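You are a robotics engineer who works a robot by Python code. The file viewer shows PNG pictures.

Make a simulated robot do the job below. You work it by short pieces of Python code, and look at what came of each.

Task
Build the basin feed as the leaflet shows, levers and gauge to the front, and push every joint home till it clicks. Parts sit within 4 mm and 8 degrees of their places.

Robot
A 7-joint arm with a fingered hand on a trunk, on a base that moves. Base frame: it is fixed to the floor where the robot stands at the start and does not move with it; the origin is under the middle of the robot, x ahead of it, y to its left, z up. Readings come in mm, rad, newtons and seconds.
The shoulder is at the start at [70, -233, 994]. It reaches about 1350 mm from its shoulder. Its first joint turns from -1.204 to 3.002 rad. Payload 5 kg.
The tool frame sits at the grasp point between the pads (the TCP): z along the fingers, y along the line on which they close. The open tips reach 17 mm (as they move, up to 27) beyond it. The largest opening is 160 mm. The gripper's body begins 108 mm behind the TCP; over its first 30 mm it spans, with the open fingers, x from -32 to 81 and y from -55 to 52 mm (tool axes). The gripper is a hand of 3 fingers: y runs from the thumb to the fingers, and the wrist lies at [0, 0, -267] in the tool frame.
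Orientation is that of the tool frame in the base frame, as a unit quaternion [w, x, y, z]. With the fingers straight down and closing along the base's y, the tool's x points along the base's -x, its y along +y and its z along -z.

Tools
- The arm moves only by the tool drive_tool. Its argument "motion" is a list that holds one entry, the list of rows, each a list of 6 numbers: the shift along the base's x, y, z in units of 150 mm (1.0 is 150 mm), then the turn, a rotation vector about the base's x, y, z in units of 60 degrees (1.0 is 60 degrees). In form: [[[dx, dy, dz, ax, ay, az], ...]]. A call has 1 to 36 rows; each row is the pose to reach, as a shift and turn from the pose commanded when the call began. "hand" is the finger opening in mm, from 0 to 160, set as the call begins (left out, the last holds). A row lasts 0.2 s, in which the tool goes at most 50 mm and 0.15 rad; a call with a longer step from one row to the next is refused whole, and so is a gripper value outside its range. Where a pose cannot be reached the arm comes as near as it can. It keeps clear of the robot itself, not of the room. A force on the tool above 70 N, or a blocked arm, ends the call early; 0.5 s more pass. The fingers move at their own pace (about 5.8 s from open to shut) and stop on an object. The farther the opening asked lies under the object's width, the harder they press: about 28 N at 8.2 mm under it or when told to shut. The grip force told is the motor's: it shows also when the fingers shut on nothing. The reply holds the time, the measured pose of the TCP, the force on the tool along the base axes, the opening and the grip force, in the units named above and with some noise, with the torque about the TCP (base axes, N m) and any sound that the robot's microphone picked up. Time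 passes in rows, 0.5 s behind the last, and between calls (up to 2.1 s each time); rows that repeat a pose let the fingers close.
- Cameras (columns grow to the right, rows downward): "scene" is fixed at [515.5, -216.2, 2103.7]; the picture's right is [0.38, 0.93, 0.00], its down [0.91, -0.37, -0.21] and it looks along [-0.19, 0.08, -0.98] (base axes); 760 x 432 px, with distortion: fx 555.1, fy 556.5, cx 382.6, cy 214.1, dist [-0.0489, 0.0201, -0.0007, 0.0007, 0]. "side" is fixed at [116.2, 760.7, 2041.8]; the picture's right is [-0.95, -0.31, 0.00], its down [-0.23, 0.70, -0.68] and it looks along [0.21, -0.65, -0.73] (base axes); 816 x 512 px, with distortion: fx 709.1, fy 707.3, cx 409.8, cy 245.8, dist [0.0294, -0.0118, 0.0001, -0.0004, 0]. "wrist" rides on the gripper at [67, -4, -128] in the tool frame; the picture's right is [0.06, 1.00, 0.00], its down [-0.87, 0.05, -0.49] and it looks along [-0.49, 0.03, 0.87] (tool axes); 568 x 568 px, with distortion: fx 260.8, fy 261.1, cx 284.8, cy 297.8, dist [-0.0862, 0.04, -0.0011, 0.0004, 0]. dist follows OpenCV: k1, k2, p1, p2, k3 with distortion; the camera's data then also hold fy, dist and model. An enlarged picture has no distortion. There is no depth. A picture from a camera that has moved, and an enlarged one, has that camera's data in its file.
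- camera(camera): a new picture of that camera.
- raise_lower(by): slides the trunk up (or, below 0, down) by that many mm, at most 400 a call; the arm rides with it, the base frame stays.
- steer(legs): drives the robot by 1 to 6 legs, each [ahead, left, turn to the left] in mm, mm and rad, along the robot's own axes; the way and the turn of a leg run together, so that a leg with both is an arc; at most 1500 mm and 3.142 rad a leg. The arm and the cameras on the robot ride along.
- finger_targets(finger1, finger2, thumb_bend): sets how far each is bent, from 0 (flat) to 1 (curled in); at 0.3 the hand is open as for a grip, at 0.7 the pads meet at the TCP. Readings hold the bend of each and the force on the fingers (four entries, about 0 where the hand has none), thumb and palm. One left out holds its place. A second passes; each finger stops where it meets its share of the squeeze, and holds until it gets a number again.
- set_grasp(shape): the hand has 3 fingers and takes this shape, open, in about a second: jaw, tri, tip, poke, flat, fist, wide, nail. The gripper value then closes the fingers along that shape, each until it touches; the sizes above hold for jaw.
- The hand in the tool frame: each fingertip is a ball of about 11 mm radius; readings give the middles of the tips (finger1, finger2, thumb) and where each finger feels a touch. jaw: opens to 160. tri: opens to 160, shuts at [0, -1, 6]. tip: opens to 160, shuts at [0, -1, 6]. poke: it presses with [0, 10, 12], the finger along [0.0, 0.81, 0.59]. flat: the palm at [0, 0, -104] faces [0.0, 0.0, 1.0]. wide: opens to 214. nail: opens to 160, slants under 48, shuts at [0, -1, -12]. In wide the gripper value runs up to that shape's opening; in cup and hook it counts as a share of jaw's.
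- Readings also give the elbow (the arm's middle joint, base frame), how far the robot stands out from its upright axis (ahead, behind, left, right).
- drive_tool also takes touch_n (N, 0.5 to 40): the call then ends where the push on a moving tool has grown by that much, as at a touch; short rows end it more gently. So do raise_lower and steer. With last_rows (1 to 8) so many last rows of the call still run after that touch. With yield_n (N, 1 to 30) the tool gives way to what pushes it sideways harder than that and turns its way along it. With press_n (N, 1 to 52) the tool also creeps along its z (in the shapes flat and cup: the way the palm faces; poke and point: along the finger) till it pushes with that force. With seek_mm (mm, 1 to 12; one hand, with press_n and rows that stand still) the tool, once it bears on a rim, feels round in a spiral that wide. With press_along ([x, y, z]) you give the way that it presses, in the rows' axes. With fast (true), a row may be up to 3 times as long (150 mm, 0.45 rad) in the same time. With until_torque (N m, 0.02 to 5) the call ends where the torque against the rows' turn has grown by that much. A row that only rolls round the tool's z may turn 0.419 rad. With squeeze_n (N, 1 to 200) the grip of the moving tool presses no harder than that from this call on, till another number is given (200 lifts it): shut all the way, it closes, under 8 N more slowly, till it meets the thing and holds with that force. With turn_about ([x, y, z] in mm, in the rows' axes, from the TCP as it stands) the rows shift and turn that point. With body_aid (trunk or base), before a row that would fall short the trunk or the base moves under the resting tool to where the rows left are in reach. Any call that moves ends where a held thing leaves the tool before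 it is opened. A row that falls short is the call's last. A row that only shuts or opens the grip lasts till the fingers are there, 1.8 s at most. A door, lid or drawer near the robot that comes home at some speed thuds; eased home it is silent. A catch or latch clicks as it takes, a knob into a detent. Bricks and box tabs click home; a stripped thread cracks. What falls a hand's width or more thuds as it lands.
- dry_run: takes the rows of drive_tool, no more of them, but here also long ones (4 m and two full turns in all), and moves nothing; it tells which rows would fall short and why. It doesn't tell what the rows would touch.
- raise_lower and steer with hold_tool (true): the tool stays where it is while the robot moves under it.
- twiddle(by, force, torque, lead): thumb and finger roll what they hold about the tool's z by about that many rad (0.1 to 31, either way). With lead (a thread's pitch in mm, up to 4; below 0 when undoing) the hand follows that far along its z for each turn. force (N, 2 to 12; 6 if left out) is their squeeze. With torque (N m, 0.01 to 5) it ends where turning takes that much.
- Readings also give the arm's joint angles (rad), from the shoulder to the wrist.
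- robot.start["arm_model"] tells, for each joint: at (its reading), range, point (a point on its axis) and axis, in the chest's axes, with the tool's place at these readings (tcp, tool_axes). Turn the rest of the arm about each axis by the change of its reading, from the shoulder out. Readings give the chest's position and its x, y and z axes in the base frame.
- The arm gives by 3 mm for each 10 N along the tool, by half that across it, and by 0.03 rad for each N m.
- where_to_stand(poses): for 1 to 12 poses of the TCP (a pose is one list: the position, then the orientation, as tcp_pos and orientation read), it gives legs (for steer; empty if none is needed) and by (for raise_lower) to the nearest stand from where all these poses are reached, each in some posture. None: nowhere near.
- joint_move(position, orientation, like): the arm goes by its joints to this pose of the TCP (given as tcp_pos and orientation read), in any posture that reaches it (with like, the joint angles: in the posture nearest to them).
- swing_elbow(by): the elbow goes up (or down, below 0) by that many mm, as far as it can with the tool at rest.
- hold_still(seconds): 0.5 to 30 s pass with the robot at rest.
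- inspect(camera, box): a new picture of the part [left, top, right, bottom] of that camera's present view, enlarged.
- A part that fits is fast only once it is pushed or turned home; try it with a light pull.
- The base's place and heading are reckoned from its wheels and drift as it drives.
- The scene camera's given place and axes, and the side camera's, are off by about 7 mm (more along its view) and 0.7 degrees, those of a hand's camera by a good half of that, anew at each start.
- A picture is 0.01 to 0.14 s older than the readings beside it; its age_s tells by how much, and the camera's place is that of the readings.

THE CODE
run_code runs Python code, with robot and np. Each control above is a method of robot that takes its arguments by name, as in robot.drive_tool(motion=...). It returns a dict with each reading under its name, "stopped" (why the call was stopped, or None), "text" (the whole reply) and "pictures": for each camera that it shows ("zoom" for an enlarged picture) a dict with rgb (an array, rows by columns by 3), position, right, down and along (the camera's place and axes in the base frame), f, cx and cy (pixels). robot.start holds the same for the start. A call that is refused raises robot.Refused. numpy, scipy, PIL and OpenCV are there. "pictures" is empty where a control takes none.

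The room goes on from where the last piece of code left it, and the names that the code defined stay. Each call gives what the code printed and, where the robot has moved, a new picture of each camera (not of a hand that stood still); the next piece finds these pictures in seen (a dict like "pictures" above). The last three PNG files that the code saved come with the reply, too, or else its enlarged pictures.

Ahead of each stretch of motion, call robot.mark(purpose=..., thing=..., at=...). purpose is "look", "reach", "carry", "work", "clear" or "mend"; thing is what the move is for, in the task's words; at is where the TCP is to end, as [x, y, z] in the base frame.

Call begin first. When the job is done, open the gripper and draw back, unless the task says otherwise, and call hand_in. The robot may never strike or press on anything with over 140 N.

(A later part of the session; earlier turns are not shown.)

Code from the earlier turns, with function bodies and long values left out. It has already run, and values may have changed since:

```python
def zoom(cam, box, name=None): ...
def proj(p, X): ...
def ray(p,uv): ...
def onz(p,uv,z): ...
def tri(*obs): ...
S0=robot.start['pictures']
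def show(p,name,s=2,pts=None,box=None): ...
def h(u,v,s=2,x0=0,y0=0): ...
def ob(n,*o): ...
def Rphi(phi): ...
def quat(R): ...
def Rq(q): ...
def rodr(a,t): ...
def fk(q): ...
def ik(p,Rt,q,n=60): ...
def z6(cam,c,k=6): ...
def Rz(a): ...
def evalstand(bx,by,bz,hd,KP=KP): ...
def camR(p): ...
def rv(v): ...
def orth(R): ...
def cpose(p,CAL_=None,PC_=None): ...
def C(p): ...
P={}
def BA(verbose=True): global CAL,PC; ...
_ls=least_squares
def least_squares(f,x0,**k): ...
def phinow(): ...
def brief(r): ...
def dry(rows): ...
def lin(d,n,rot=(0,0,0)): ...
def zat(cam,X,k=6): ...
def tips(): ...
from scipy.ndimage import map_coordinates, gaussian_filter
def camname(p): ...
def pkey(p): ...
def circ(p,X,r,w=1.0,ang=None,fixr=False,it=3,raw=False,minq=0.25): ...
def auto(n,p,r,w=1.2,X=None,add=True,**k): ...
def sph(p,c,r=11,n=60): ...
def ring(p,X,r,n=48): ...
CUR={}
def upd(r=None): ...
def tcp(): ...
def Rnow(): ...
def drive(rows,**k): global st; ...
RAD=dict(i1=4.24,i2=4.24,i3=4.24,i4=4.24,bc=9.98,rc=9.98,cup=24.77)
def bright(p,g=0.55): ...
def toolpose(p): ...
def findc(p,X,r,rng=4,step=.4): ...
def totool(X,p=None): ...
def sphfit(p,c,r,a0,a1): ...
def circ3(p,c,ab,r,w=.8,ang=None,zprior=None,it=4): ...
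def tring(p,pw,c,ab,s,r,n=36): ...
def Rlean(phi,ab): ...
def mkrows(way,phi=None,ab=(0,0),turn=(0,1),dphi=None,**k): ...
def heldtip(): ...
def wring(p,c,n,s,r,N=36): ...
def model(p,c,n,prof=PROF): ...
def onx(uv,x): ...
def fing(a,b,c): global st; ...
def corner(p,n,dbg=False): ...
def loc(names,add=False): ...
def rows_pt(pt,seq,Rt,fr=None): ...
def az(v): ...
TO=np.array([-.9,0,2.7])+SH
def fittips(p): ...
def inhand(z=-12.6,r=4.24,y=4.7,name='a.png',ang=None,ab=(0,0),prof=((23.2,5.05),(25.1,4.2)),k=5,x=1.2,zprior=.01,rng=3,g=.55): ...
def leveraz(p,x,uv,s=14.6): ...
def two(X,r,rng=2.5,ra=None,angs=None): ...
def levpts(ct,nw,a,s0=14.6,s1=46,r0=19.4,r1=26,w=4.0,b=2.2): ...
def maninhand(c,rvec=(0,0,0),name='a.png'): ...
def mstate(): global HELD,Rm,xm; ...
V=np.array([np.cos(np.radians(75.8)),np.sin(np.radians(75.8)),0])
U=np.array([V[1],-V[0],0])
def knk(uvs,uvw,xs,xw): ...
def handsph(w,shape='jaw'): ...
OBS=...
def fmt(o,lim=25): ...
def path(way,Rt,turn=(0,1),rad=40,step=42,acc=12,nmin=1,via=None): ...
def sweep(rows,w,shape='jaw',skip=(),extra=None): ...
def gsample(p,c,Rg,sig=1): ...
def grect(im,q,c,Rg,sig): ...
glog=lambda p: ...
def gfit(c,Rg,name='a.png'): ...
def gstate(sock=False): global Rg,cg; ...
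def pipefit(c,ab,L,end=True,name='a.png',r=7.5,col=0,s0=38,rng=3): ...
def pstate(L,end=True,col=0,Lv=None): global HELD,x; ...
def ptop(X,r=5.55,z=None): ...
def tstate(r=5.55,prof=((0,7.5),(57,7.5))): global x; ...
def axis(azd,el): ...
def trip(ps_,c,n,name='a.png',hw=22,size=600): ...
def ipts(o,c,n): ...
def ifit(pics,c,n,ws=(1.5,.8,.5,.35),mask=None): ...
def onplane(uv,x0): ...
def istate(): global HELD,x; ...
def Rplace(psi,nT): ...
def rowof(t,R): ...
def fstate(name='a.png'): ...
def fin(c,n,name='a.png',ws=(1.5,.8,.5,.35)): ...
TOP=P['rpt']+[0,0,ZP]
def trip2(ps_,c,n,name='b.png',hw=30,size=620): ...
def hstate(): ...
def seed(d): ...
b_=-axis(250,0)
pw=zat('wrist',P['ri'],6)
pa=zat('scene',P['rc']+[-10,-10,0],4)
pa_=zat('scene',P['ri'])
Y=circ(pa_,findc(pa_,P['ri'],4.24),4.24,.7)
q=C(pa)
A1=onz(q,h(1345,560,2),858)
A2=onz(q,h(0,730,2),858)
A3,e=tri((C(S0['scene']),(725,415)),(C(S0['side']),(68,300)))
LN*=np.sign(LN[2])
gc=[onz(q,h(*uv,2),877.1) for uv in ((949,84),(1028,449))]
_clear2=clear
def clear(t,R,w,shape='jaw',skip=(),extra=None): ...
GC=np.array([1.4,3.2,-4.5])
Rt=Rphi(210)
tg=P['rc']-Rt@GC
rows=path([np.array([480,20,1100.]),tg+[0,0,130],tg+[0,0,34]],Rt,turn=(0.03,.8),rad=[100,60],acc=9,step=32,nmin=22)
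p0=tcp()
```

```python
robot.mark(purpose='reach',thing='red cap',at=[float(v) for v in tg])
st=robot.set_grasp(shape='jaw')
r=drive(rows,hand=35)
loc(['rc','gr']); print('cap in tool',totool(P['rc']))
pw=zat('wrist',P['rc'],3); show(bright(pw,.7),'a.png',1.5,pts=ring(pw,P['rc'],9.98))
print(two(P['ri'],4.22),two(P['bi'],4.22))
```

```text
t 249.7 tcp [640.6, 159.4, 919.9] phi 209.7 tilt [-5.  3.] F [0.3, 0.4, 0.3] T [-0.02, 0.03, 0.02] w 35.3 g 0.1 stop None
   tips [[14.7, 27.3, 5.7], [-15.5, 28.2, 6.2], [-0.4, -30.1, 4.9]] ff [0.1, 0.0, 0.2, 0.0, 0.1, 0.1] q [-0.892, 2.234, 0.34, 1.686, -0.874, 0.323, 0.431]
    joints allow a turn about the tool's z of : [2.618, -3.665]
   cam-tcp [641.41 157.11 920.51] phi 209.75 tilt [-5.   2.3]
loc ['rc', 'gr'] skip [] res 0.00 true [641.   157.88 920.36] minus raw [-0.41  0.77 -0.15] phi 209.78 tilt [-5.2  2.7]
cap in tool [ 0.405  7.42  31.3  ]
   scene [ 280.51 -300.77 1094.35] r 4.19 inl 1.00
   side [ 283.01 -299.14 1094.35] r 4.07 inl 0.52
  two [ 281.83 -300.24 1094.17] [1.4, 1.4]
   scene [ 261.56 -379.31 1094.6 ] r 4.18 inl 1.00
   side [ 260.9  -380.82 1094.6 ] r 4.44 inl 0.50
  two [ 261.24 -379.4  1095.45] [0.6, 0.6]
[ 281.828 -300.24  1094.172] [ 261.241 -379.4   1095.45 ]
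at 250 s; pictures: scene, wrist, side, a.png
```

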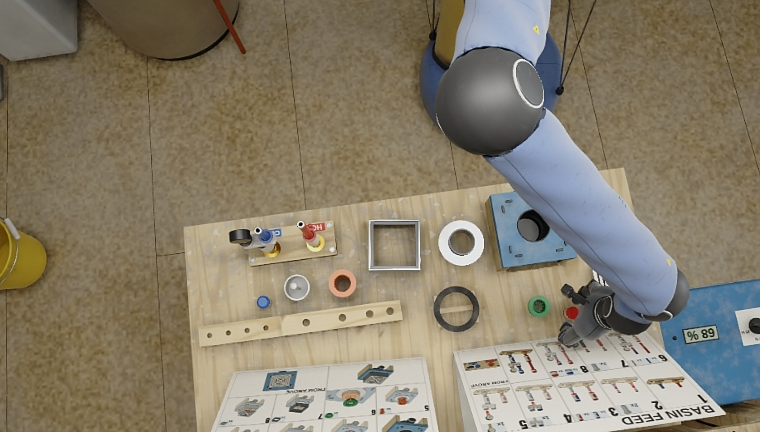

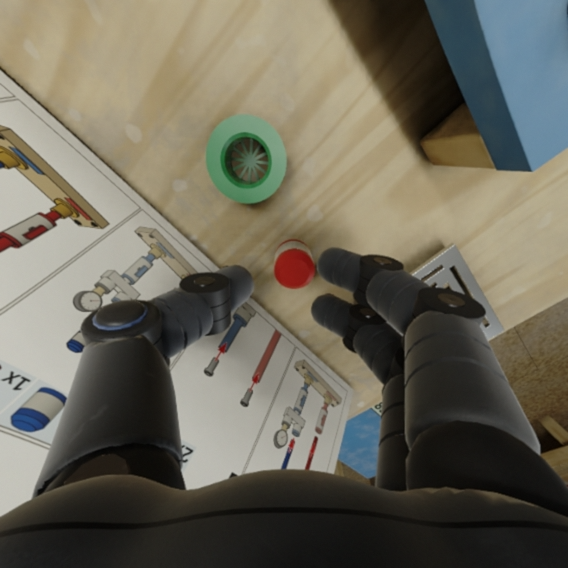

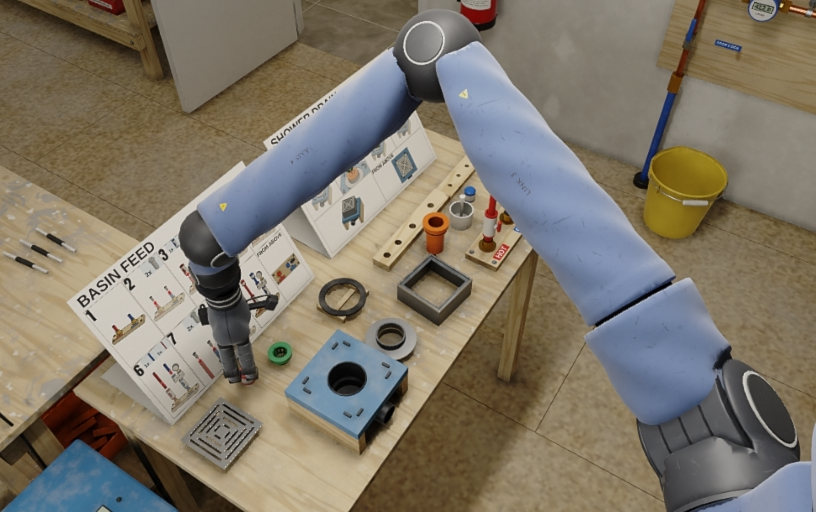

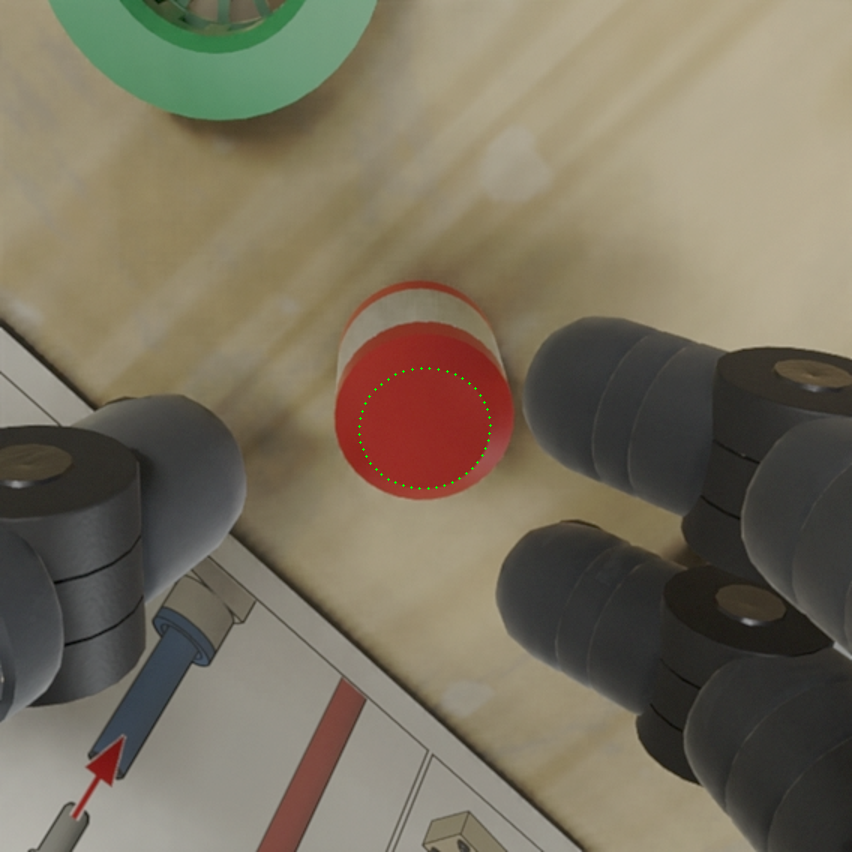

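```python
q=C(pw); e_=q['position']-P['rc']; e_[2]=0; e_/=np.linalg.norm(e_); ss=np.arange(0,36,.1)
uv=proj(q,P['rc']+14*e_-np.outer(ss,[0,0,1])); v=map_coordinates(pw['rgb'][...,1].astype(float),[uv[:,1],uv[:,0]],order=1); g=np.gradient(gaussian_filter(v,2))
s1,s2,s3=ss[g[:200].argmax()],ss[g.argmin()],ss[290+g[290:].argmax()]
uv=proj(q,P['rc']-14*e_-np.outer(ss,[0,0,1])); v=map_coordinates(pw['rgb'][...,1].astype(float),[uv[:,1],uv[:,0]],order=1); s0=ss[np.gradient(gaussian_filter(v,2))[:100].argmin()]; print(s0,s1,s2,s3)
CAPR=[(0,9.98,np.arange(0,360,8)),(s0,14,np.arange(110,251,5)),(s1,14,np.arange(-60,61,4)),(s2,14,np.arange(-60,61,4)),(32,14,np.arange(-60,61,4))]
def capfit(x,name='a.png'):
    t,R=toolpose(CUR['pic']); p=z6('wrist',proj(C(CUR['pic']),t+R@(x[:3]+[0,0,10]))[0],4.5); t,R=toolpose(p); q=C(p); o=(q['position']-t)@R; x=np.array(x,float); x0=x.copy()
    im=gaussian_filter(np.sqrt(p['rgb'].astype(float)),(.8,.8,0)); tp=np.array(st['fingertips'])+TO
    def pts(x):
        n=np.r_[x[3:],1]; n/=np.linalg.norm(n); e=o-x[:3]; e-=n*(e@n); e/=np.linalg.norm(e); g=np.cross(n,e); B=[];N=[]
        for s,r_,A in CAPR:
            a=np.radians(A); u=np.outer(np.cos(a),e)+np.outer(np.sin(a),g); B.append(x[:3]+s*n+r_*u); N.append(u)
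        return np.concatenate(B),np.concatenate(N)
    for w in (1.6,1,.6,.4,.3):
        B,N=pts(x); s=np.linspace(-w,w,41); uv=proj(q,t+(B[:,None]+N[:,None]*s[None,:,None]).reshape(-1,3)@R.T)
        v=np.stack([map_coordinates(im[...,k],[uv[:,1],uv[:,0]],order=1,mode='nearest') for k in range(3)],1).reshape(len(B),41,3)
        j=gaussian_filter(np.linalg.norm(np.gradient(v,axis=1),axis=2),(0,1.5)).argmax(1); E=uv.reshape(len(B),41,2)[np.arange(len(B)),j]; m=(j>0)&(j<40)
        d=B-o; L=np.linalg.norm(d,axis=1); d/=L[:,None]
        for b in tp: m&=(np.linalg.norm(np.cross(b-o,d),axis=1)>11.5)|(L<np.linalg.norm(b-o)-6)
        if w>.7: m[-62:]=False
        def f(y):
            B,N=pts(y); u0=proj(q,t+B@R.T); u1=proj(q,t+(B+N)@R.T)-u0; return np.r_[(((E-u0)*u1).sum(1)/(u1**2).sum(1))[m],(y-x0)*[.02,.02,.05,3,3]]
        sol=_ls(f,x,loss='cauchy',f_scale=w*.2,x_scale=[1,1,1,.03,.03]); x=sol.x
    print('cap in hand',x[:3].round(2),np.degrees(np.arctan(x[3:])).round(1),'inl %.2f of %d'%((abs(sol.fun)<.12).mean(),m.sum()),'top',(t+R@x[:3]).round(2))
    if name: show(bright(p,.6),name,1.7,pts=proj(q,t+pts(x)[0]@R.T))
    return x
r=drive(rows_pt(GC,[P['rc']+[0,0,z] for z in (32,24,14,5,0)],Rt,fr=[.7,1]))
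loc(['rc','gr']); c=totool(P['rc']); print('cap in tool',c)
if np.linalg.norm(c-GC)<3:
    d=Rnow()@(c-GC); r=drive([np.r_[d/150,0,0,0]]*4,hand=0,squeeze_n=18)
    RAD.pop('rc'); OBS.pop('rc'); loc(['gr']); x=capfit(np.r_[GC,0,0])
```

```text
4.1000000000000005 9.600000000000001 27.0 32.2
t 251.2 tcp [639.3, 162.6, 884.9] phi 209.7 tilt [ 1. -2.] F [0.1, 0.3, 1.2] T [0.0, -0.01, -0.01] w 35.3 g 0.1 stop None
   tips [[14.7, 27.3, 5.7], [-15.5, 28.2, 6.2], [-0.4, -30.1, 4.9]] ff [0.0, 0.0, 0.0, 0.1, 0.0, 0.0] q [-0.955, 2.239, 0.351, 1.681, -0.829, 0.284, 0.452]
    joints allow a turn about the tool's z of : [2.618, -3.665]
   cam-tcp [641.27 163.22 884.63] phi 209.63 tilt [ 1.9 -2.2]
loc ['rc', 'gr'] skip [] res 0.02 true [639.4  163.21 884.78] minus raw [-1.87 -0.01  0.15] phi 209.71 tilt [ 1.  -2.5]
cap in tool [ 1.771  2.141 -4.326]
t 252.5 tcp [640.4, 162.6, 884.4] phi 209.7 tilt [ 2. -1.] F [-0.5, 0.0, -0.9] T [0.0, 0.0, 0.01] w 16.5 g 12.5 stop None
   tips [[15.5, 19.1, 6.4], [-14.9, 19.2, 6.5], [0.0, -17.9, 3.8]] ff [4.0, 5.6, 0.1, 0.0, 10.3, 0.0] q [-0.955, 2.239, 0.349, 1.679, -0.829, 0.286, 0.45]
    mean force : [0.17, -0.04, 0.04]
    touch : [[9.2, 13.7, 3.5], [-10.0, 14.4, 4.4], [-0.4, -9.3, 2.6]]
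    joints allow a turn about the tool's z of : [2.618, -3.665]
   cam-tcp [641.13 162.47 884.11] phi 209.64 tilt [ 0.9 -1.1]
loc ['gr'] skip [] res 0.00 true [640.45 162.04 884.07] minus raw [-0.69 -0.43 -0.04] phi 209.63 tilt [ 0.5 -1.3]
cap in hand [ 1.39  4.71 -5.51] [ 0.3 -2. ] inl 0.99 of 141 top [636.91 165.46 889.58]
at 252 s; pictures: scene, wrist, side, a.png
```

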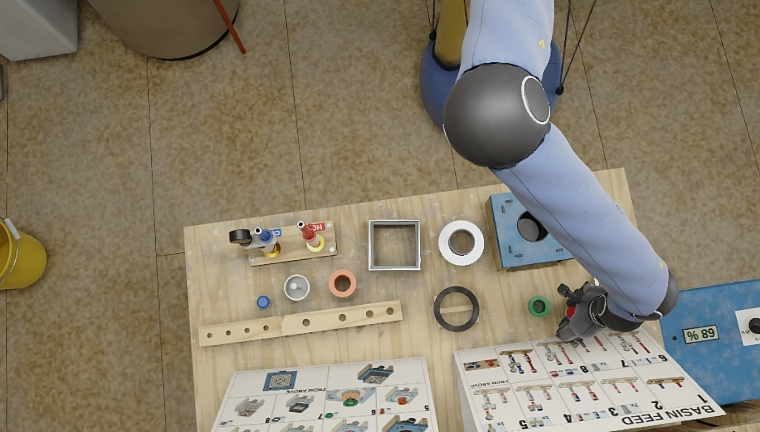

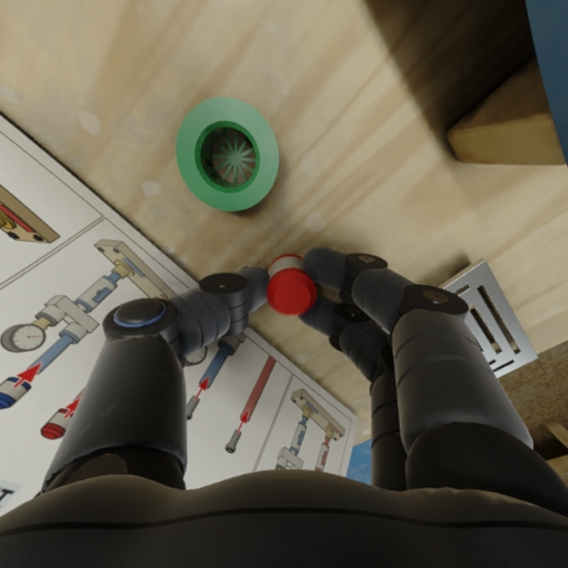

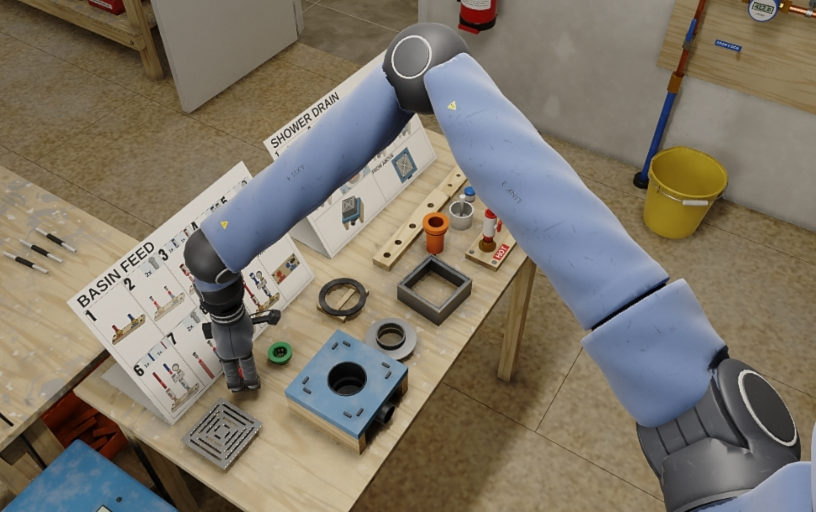

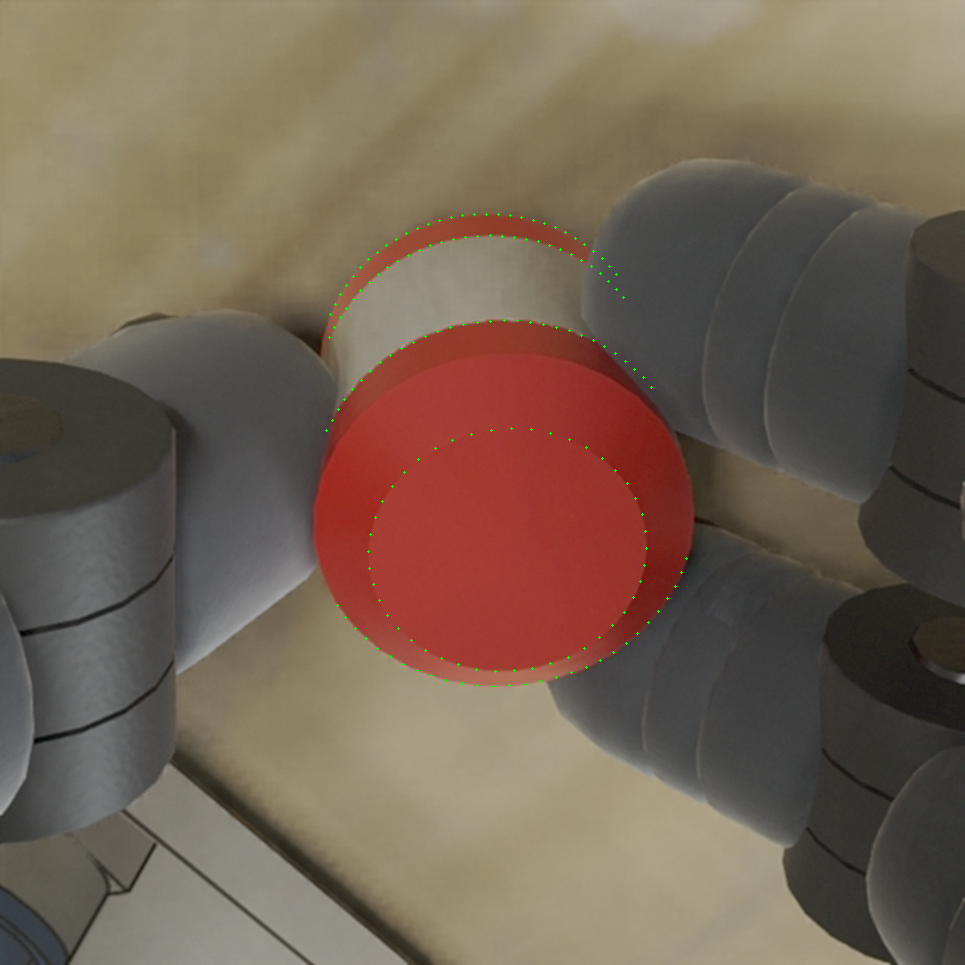

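```python
P['ri']=np.array([280.5,-300.6,1094.35]); P['bi']=np.array([261.5,-379.0,1094.7]); TOP=P['ri'].copy()
HELD=dict(c=x[:3].copy(),ab=x[3:].copy(),L=32.)
Rt=Rlean(215,HELD['ab']); tgt=TOP+[0,0,9]-Rt@heldtip(); p0=tcp()
rows=path([p0+[0,0,130],tgt+[75,100,25],tgt+[0,0,14],tgt],Rt,turn=(.15,.9),rad=[70,60,14],acc=11)
n=np.r_[HELD['ab'],1]; ext=np.array([np.r_[HELD['c']+n*18,14]]+[np.r_[HELD['c']+n*29+11*axis(a,0),3] for a in range(0,360,45)])
sweep(rows,17,extra=ext); dry(rows); print(fmt(clear(tgt-[0,0,33],Rt,32),40))
robot.mark(purpose='carry',thing='red cap',at=[float(v) for v in tgt-[0,0,31]])
r=drive(rows)
def cstate(names=('cl','hl','cup','bc','or','h2','h4')):
    global x,HELD
    loc(list(names)); x=capfit(x); HELD=dict(c=x[:3].copy(),ab=x[3:].copy(),L=32.)
    ct=tcp()+Rnow()@x[:3]; nw=Rnow()@np.r_[x[3:],1]; print('tip-top',tcp()+Rnow()@heldtip()-TOP,'axis',nw)
    ps=zat('side',TOP,6); uv=proj(C(ps),TOP)[0]
    show(bright(ps,.6),'b.png',3.5,pts=np.concatenate([wring(ps,ct,nw,32,14),ring(ps,TOP,7.1)]),box=(uv[0]-120,uv[1]-140,uv[0]+120,uv[1]+120))
cstate()
```

```text
21 rows, clearances {'table': 2.2, 'rpt': 9.0, 'grate': 18.2, 'leaf2': 23.2}
21 every row is in reach
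fingertips at the last pose, as now bent (base frame): [[261.0, -295.0, 1126.0], [286.0, -278.0, 1126.0], [295.0, -317.0, 1126.0]]
{'rpt': 7.9}
t 257.8 tcp [284.9, -303.0, 1132.4] phi 214.9 tilt [-13.  34.] F [-0.2, -0.3, -0.1] T [-0.03, 0.03, 0.01] w 16.2 g 12.4 stop None
   tips [[15.0, 19.5, 5.7], [-14.5, 18.3, 6.4], [0.1, -17.2, 5.4]] ff [5.2, 6.4, 0.0, 0.0, 11.4, 0.0] q [0.482, 2.3, -1.04, 1.763, -1.037, 0.571, -0.496]
    touch : [[10.1, 14.2, 3.6], [-9.6, 12.7, 4.3], [0.2, -9.6, 2.9]]
    joints allow a turn about the tool's z of : [3.491, -2.967]
   cam-tcp [ 285.31 -301.67 1130.29] phi 214.99 tilt [-12.4  34.6]
loc ['cl1', 'cl2', 'cl3', 'hl1', 'hl2', 'hl4', 'cup', 'bc', 'h2', 'h4'] skip ['cl4', 'hl3', 'or'] res 0.12 true [ 284.93 -302.18 1131.01] minus raw [-0.38 -0.51  0.72] phi 215.00 tilt [-14.7  34.3]
cap in hand [ 1.31  4.31 -5.93] [ 1.1 -1.3] inl 0.95 of 145 top [ 281.48 -299.6  1137.09]
tip-top [ 0.401  1.153 10.743] axis [-0.018  0.005 -1.   ]
at 258 s; pictures: scene, wrist, side, a.png, b.png
```

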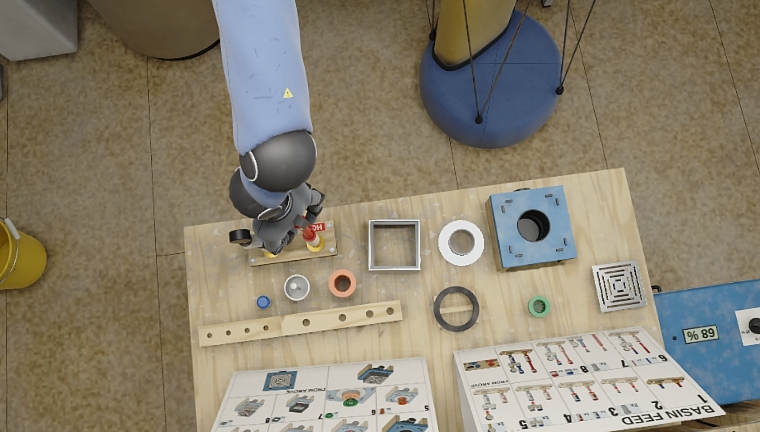

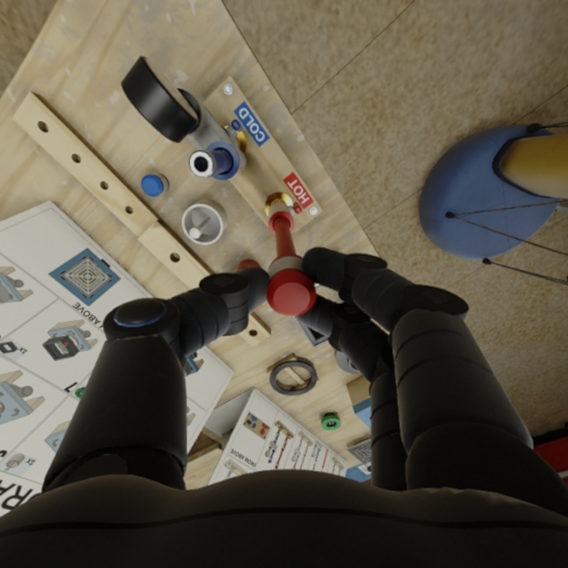

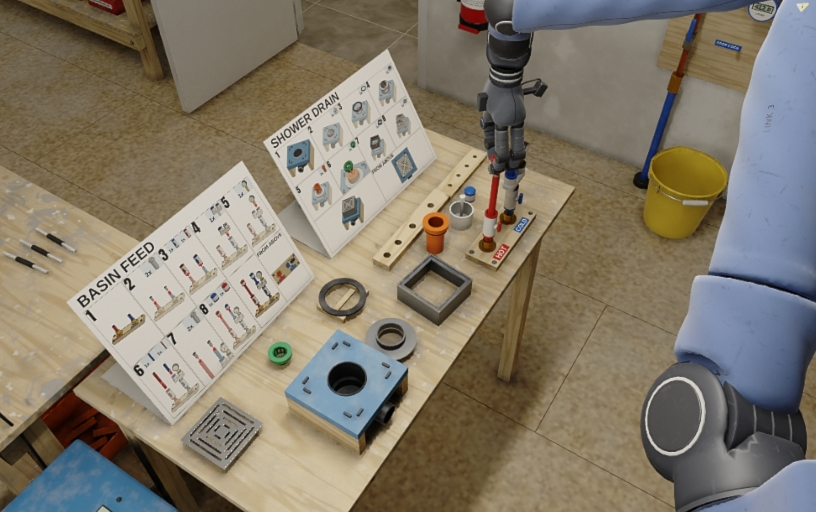

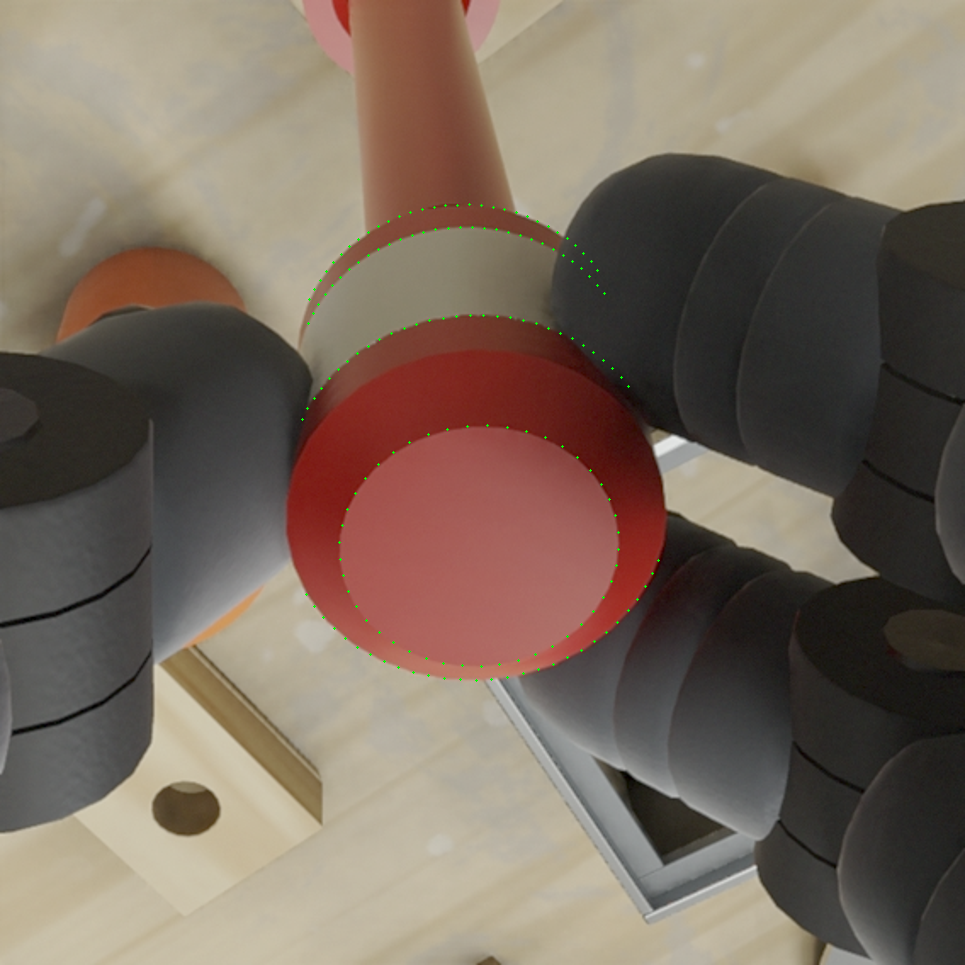

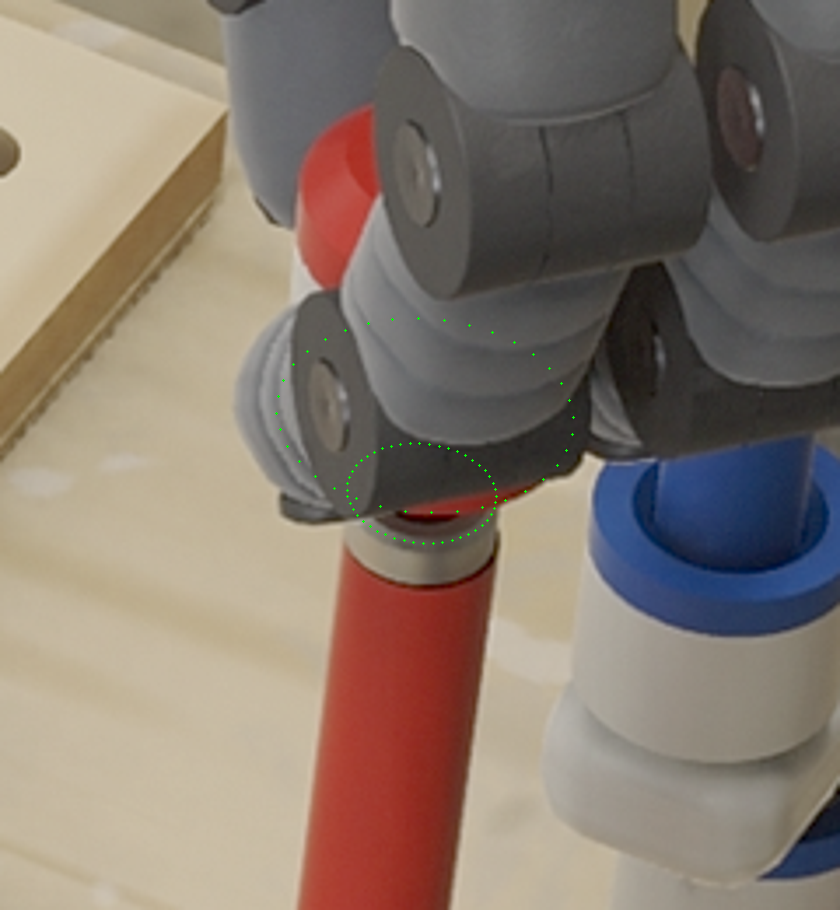

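```python
Rt=Rlean(215,HELD['ab']); tip=heldtip()
robot.mark(purpose='work',thing='red cap',at=[float(v) for v in TOP+[0,0,-22]-Rt@tip])
off=np.r_[(P['hot']-TOP)[:2],0]
seq=[TOP+[0,0,z]+off*f for z,f in ((7,0),(3,0),(0,0),(-3,0),(-7,.2),(-10,.4),(-12.5,.5))]
r=drive(rows_pt(tip,seq,Rt,fr=[.6,1]),touch_n=6,squeeze_n=25)
dz=(tcp()+Rnow()@tip-TOP)[2]; print(dz)
if dz<-9: r=drive(lin([0,0,-21],9),touch_n=23)
cstate()
```

```text
t 259.7 tcp [284.4, -305.5, 1109.8] phi 215.0 tilt [-3. 30.] F [-1.0, -0.3, 2.7] T [0.0, 0.01, -0.03] w 15.7 g 23.9 stop None
   tips [[15.2, 19.5, 4.8], [-14.5, 18.3, 6.4], [0.1, -17.2, 5.4]] ff [7.6, 8.8, 0.0, 0.0, 16.6, 0.0] q [0.504, 2.281, -1.077, 1.775, -1.007, 0.531, -0.483]
    touch : [[9.8, 13.2, 4.7], [-11.0, 13.3, 4.0], [0.4, -8.4, 2.1]]
    joints allow a turn about the tool's z of : [3.491, -3.142]
   cam-tcp [ 284.6  -304.39 1106.9 ] phi 215.10 tilt [-0.2 27.5]
-13.441372131074331
t 261.9 tcp [284.4, -304.7, 1095.3] phi 215.0 tilt [ 3. 30.] F [0.1, 0.1, 21.8] T [0.1, 0.02, 0.02] w 17.7 g 25.5 stop None
   tips [[15.2, 19.5, 4.8], [-14.5, 18.3, 6.4], [0.5, -17.4, 4.1]] ff [13.1, 14.8, 0.1, 0.0, 26.8, 0.1] q [0.51, 2.265, -1.094, 1.772, -0.991, 0.517, -0.48]
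    touch : [[9.7, 12.5, 3.6], [-10.4, 13.6, 5.1], [0.3, -7.5, 3.4]]
    joints allow a turn about the tool's z of : [3.491, -3.142]
    heard : snap
   cam-tcp [ 284.56 -306.04 1096.13] phi 214.98 tilt [ 5.1 28.7]
loc ['cl1', 'cl2', 'cl3', 'hl1', 'hl2', 'hl4', 'cup', 'bc', 'h2', 'h4'] skip ['cl4', 'hl3', 'or'] res 0.14 true [ 284.38 -304.79 1095.93] minus raw [-0.18  1.25 -0.2 ] phi 214.97 tilt [ 2.5 29.2]
cap in hand [ 1.36  5.13 -8.16] [ 1.  -1.2] inl 0.98 of 143 top [ 280.3  -301.61 1104.18]
tip-top [ -0.2    -0.95  -22.169] axis [ 0.     0.002 -1.   ]
at 262 s; pictures: scene, wrist, side, a.png, b.png
```

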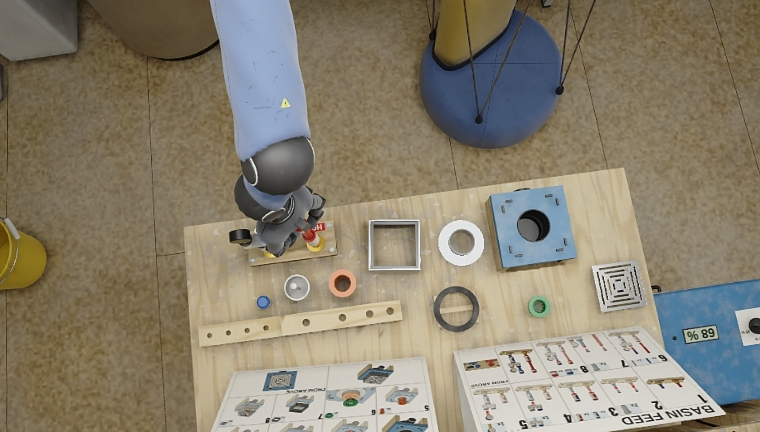

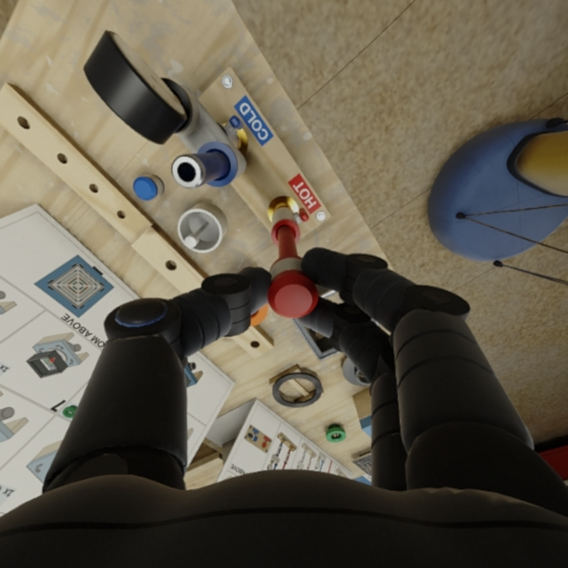

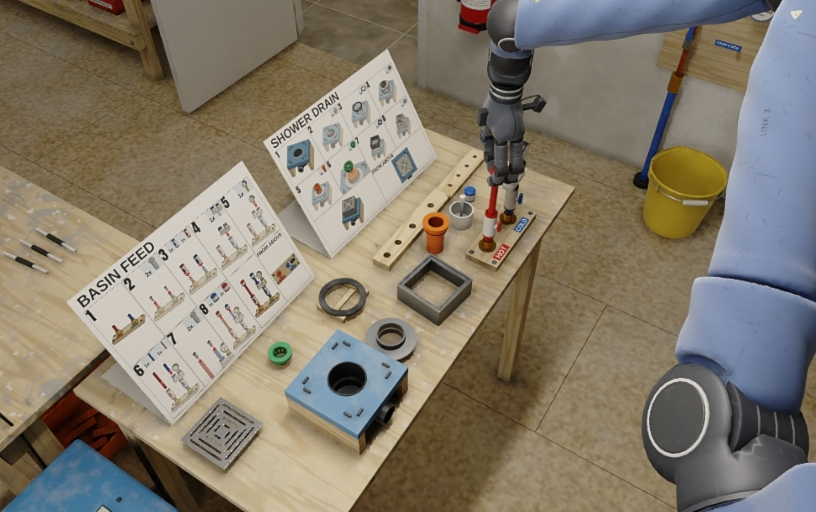

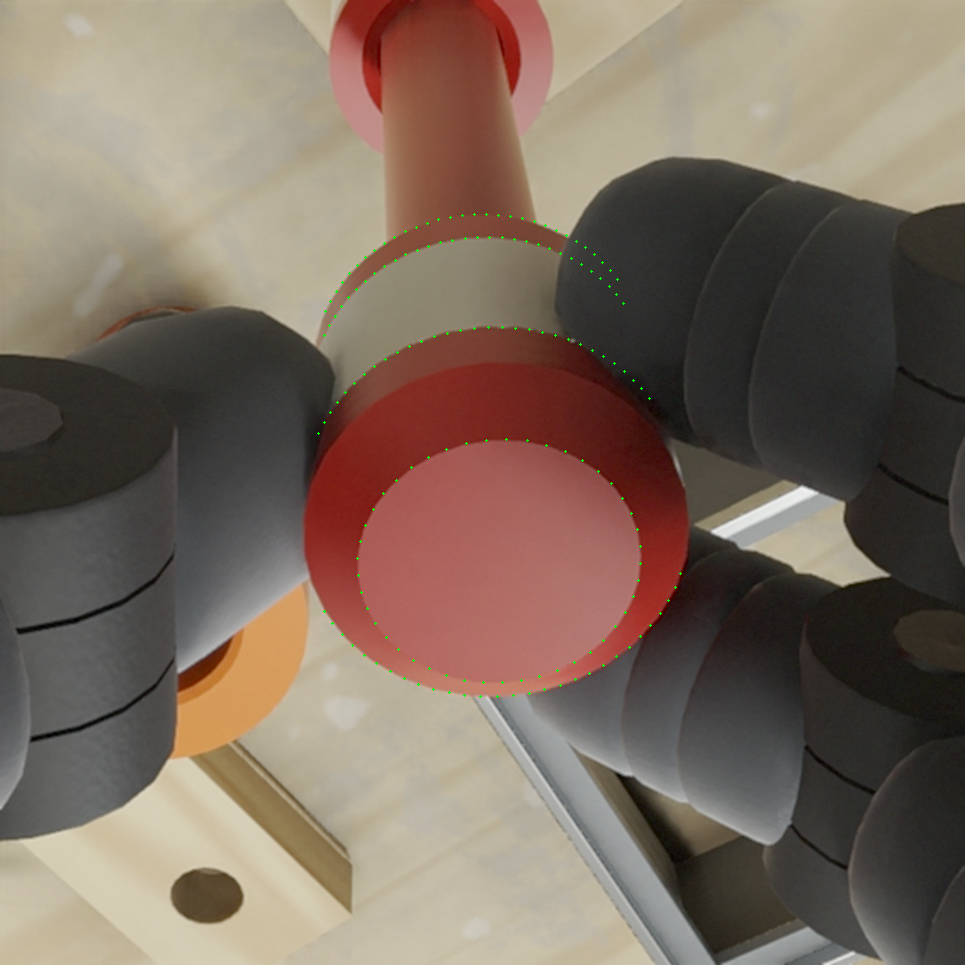

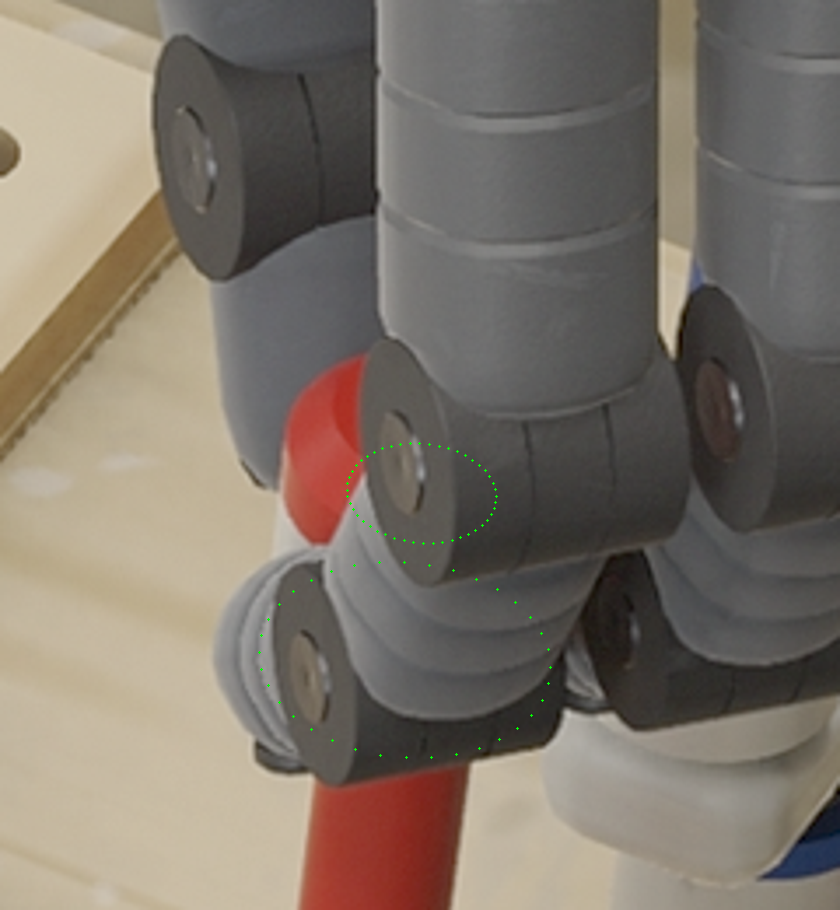

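```python
r=drive(lin([1.0,0,11.6],3))
x[2]+=1.5; cstate()
if 'heard' not in r and r['ft_force'][2]<-1.2:
    robot.mark(purpose='clear',thing='red cap',at=[float(v) for v in tcp()+[0,0,42]])
    y_=Rnow()[:,1]*1.5; y_[2]=0
    r=drive([np.r_[(y_*f+[0,0,s])/150,0,0,0] for f,s in ((0,-1),(.3,-1),(1,4),(1,20),(1,41))],hand=32)
    loc(['cl','hl','cup','bc','or','h2','h4'])
    P['rct']=ptop(np.r_[P['hot'][:2],1104.3],r=9.98); print(P['rct']-P['hot']); OBS['rpt']=(P['rct'],14)
```

```text
t 263.0 tcp [284.7, -303.4, 1097.6] phi 214.9 tilt [-1. 29.] F [0.8, 0.6, 0.0] T [0.02, 0.01, -0.02] w 17.5 g 17.8 stop None
   tips [[15.2, 19.5, 4.8], [-15.0, 19.3, 5.7], [0.5, -17.4, 4.1]] ff [10.8, 11.5, 0.0, 0.1, 20.5, 0.0] q [0.508, 2.271, -1.087, 1.777, -0.997, 0.518, -0.476]
    touch : [[10.2, 14.5, 4.3], [-10.4, 13.7, 5.2], [0.1, -8.0, 3.0]]
    joints allow a turn about the tool's z of : [3.491, -3.142]
   cam-tcp [ 285.82 -304.88 1097.61] phi 215.08 tilt [-0.9 30.7]
loc ['cl1', 'cl2', 'cl3', 'hl1', 'hl2', 'hl4', 'cup', 'bc', 'h2', 'h4'] skip ['cl4', 'hl3', 'or'] res 0.09 true [ 285.75 -304.08 1097.32] minus raw [-0.07  0.8  -0.3 ] phi 215.04 tilt [-1.7 30.2]
cap in hand [ 1.34  5.39 -7.01] [ 1.3 -1.8] inl 0.99 of 141 top [ 281.57 -300.65 1104.45]
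tip-top [  0.987  -0.298 -21.904] axis [-0.003 -0.008 -1.001]
at 263 s; pictures: scene, wrist, side, a.png, b.png
```

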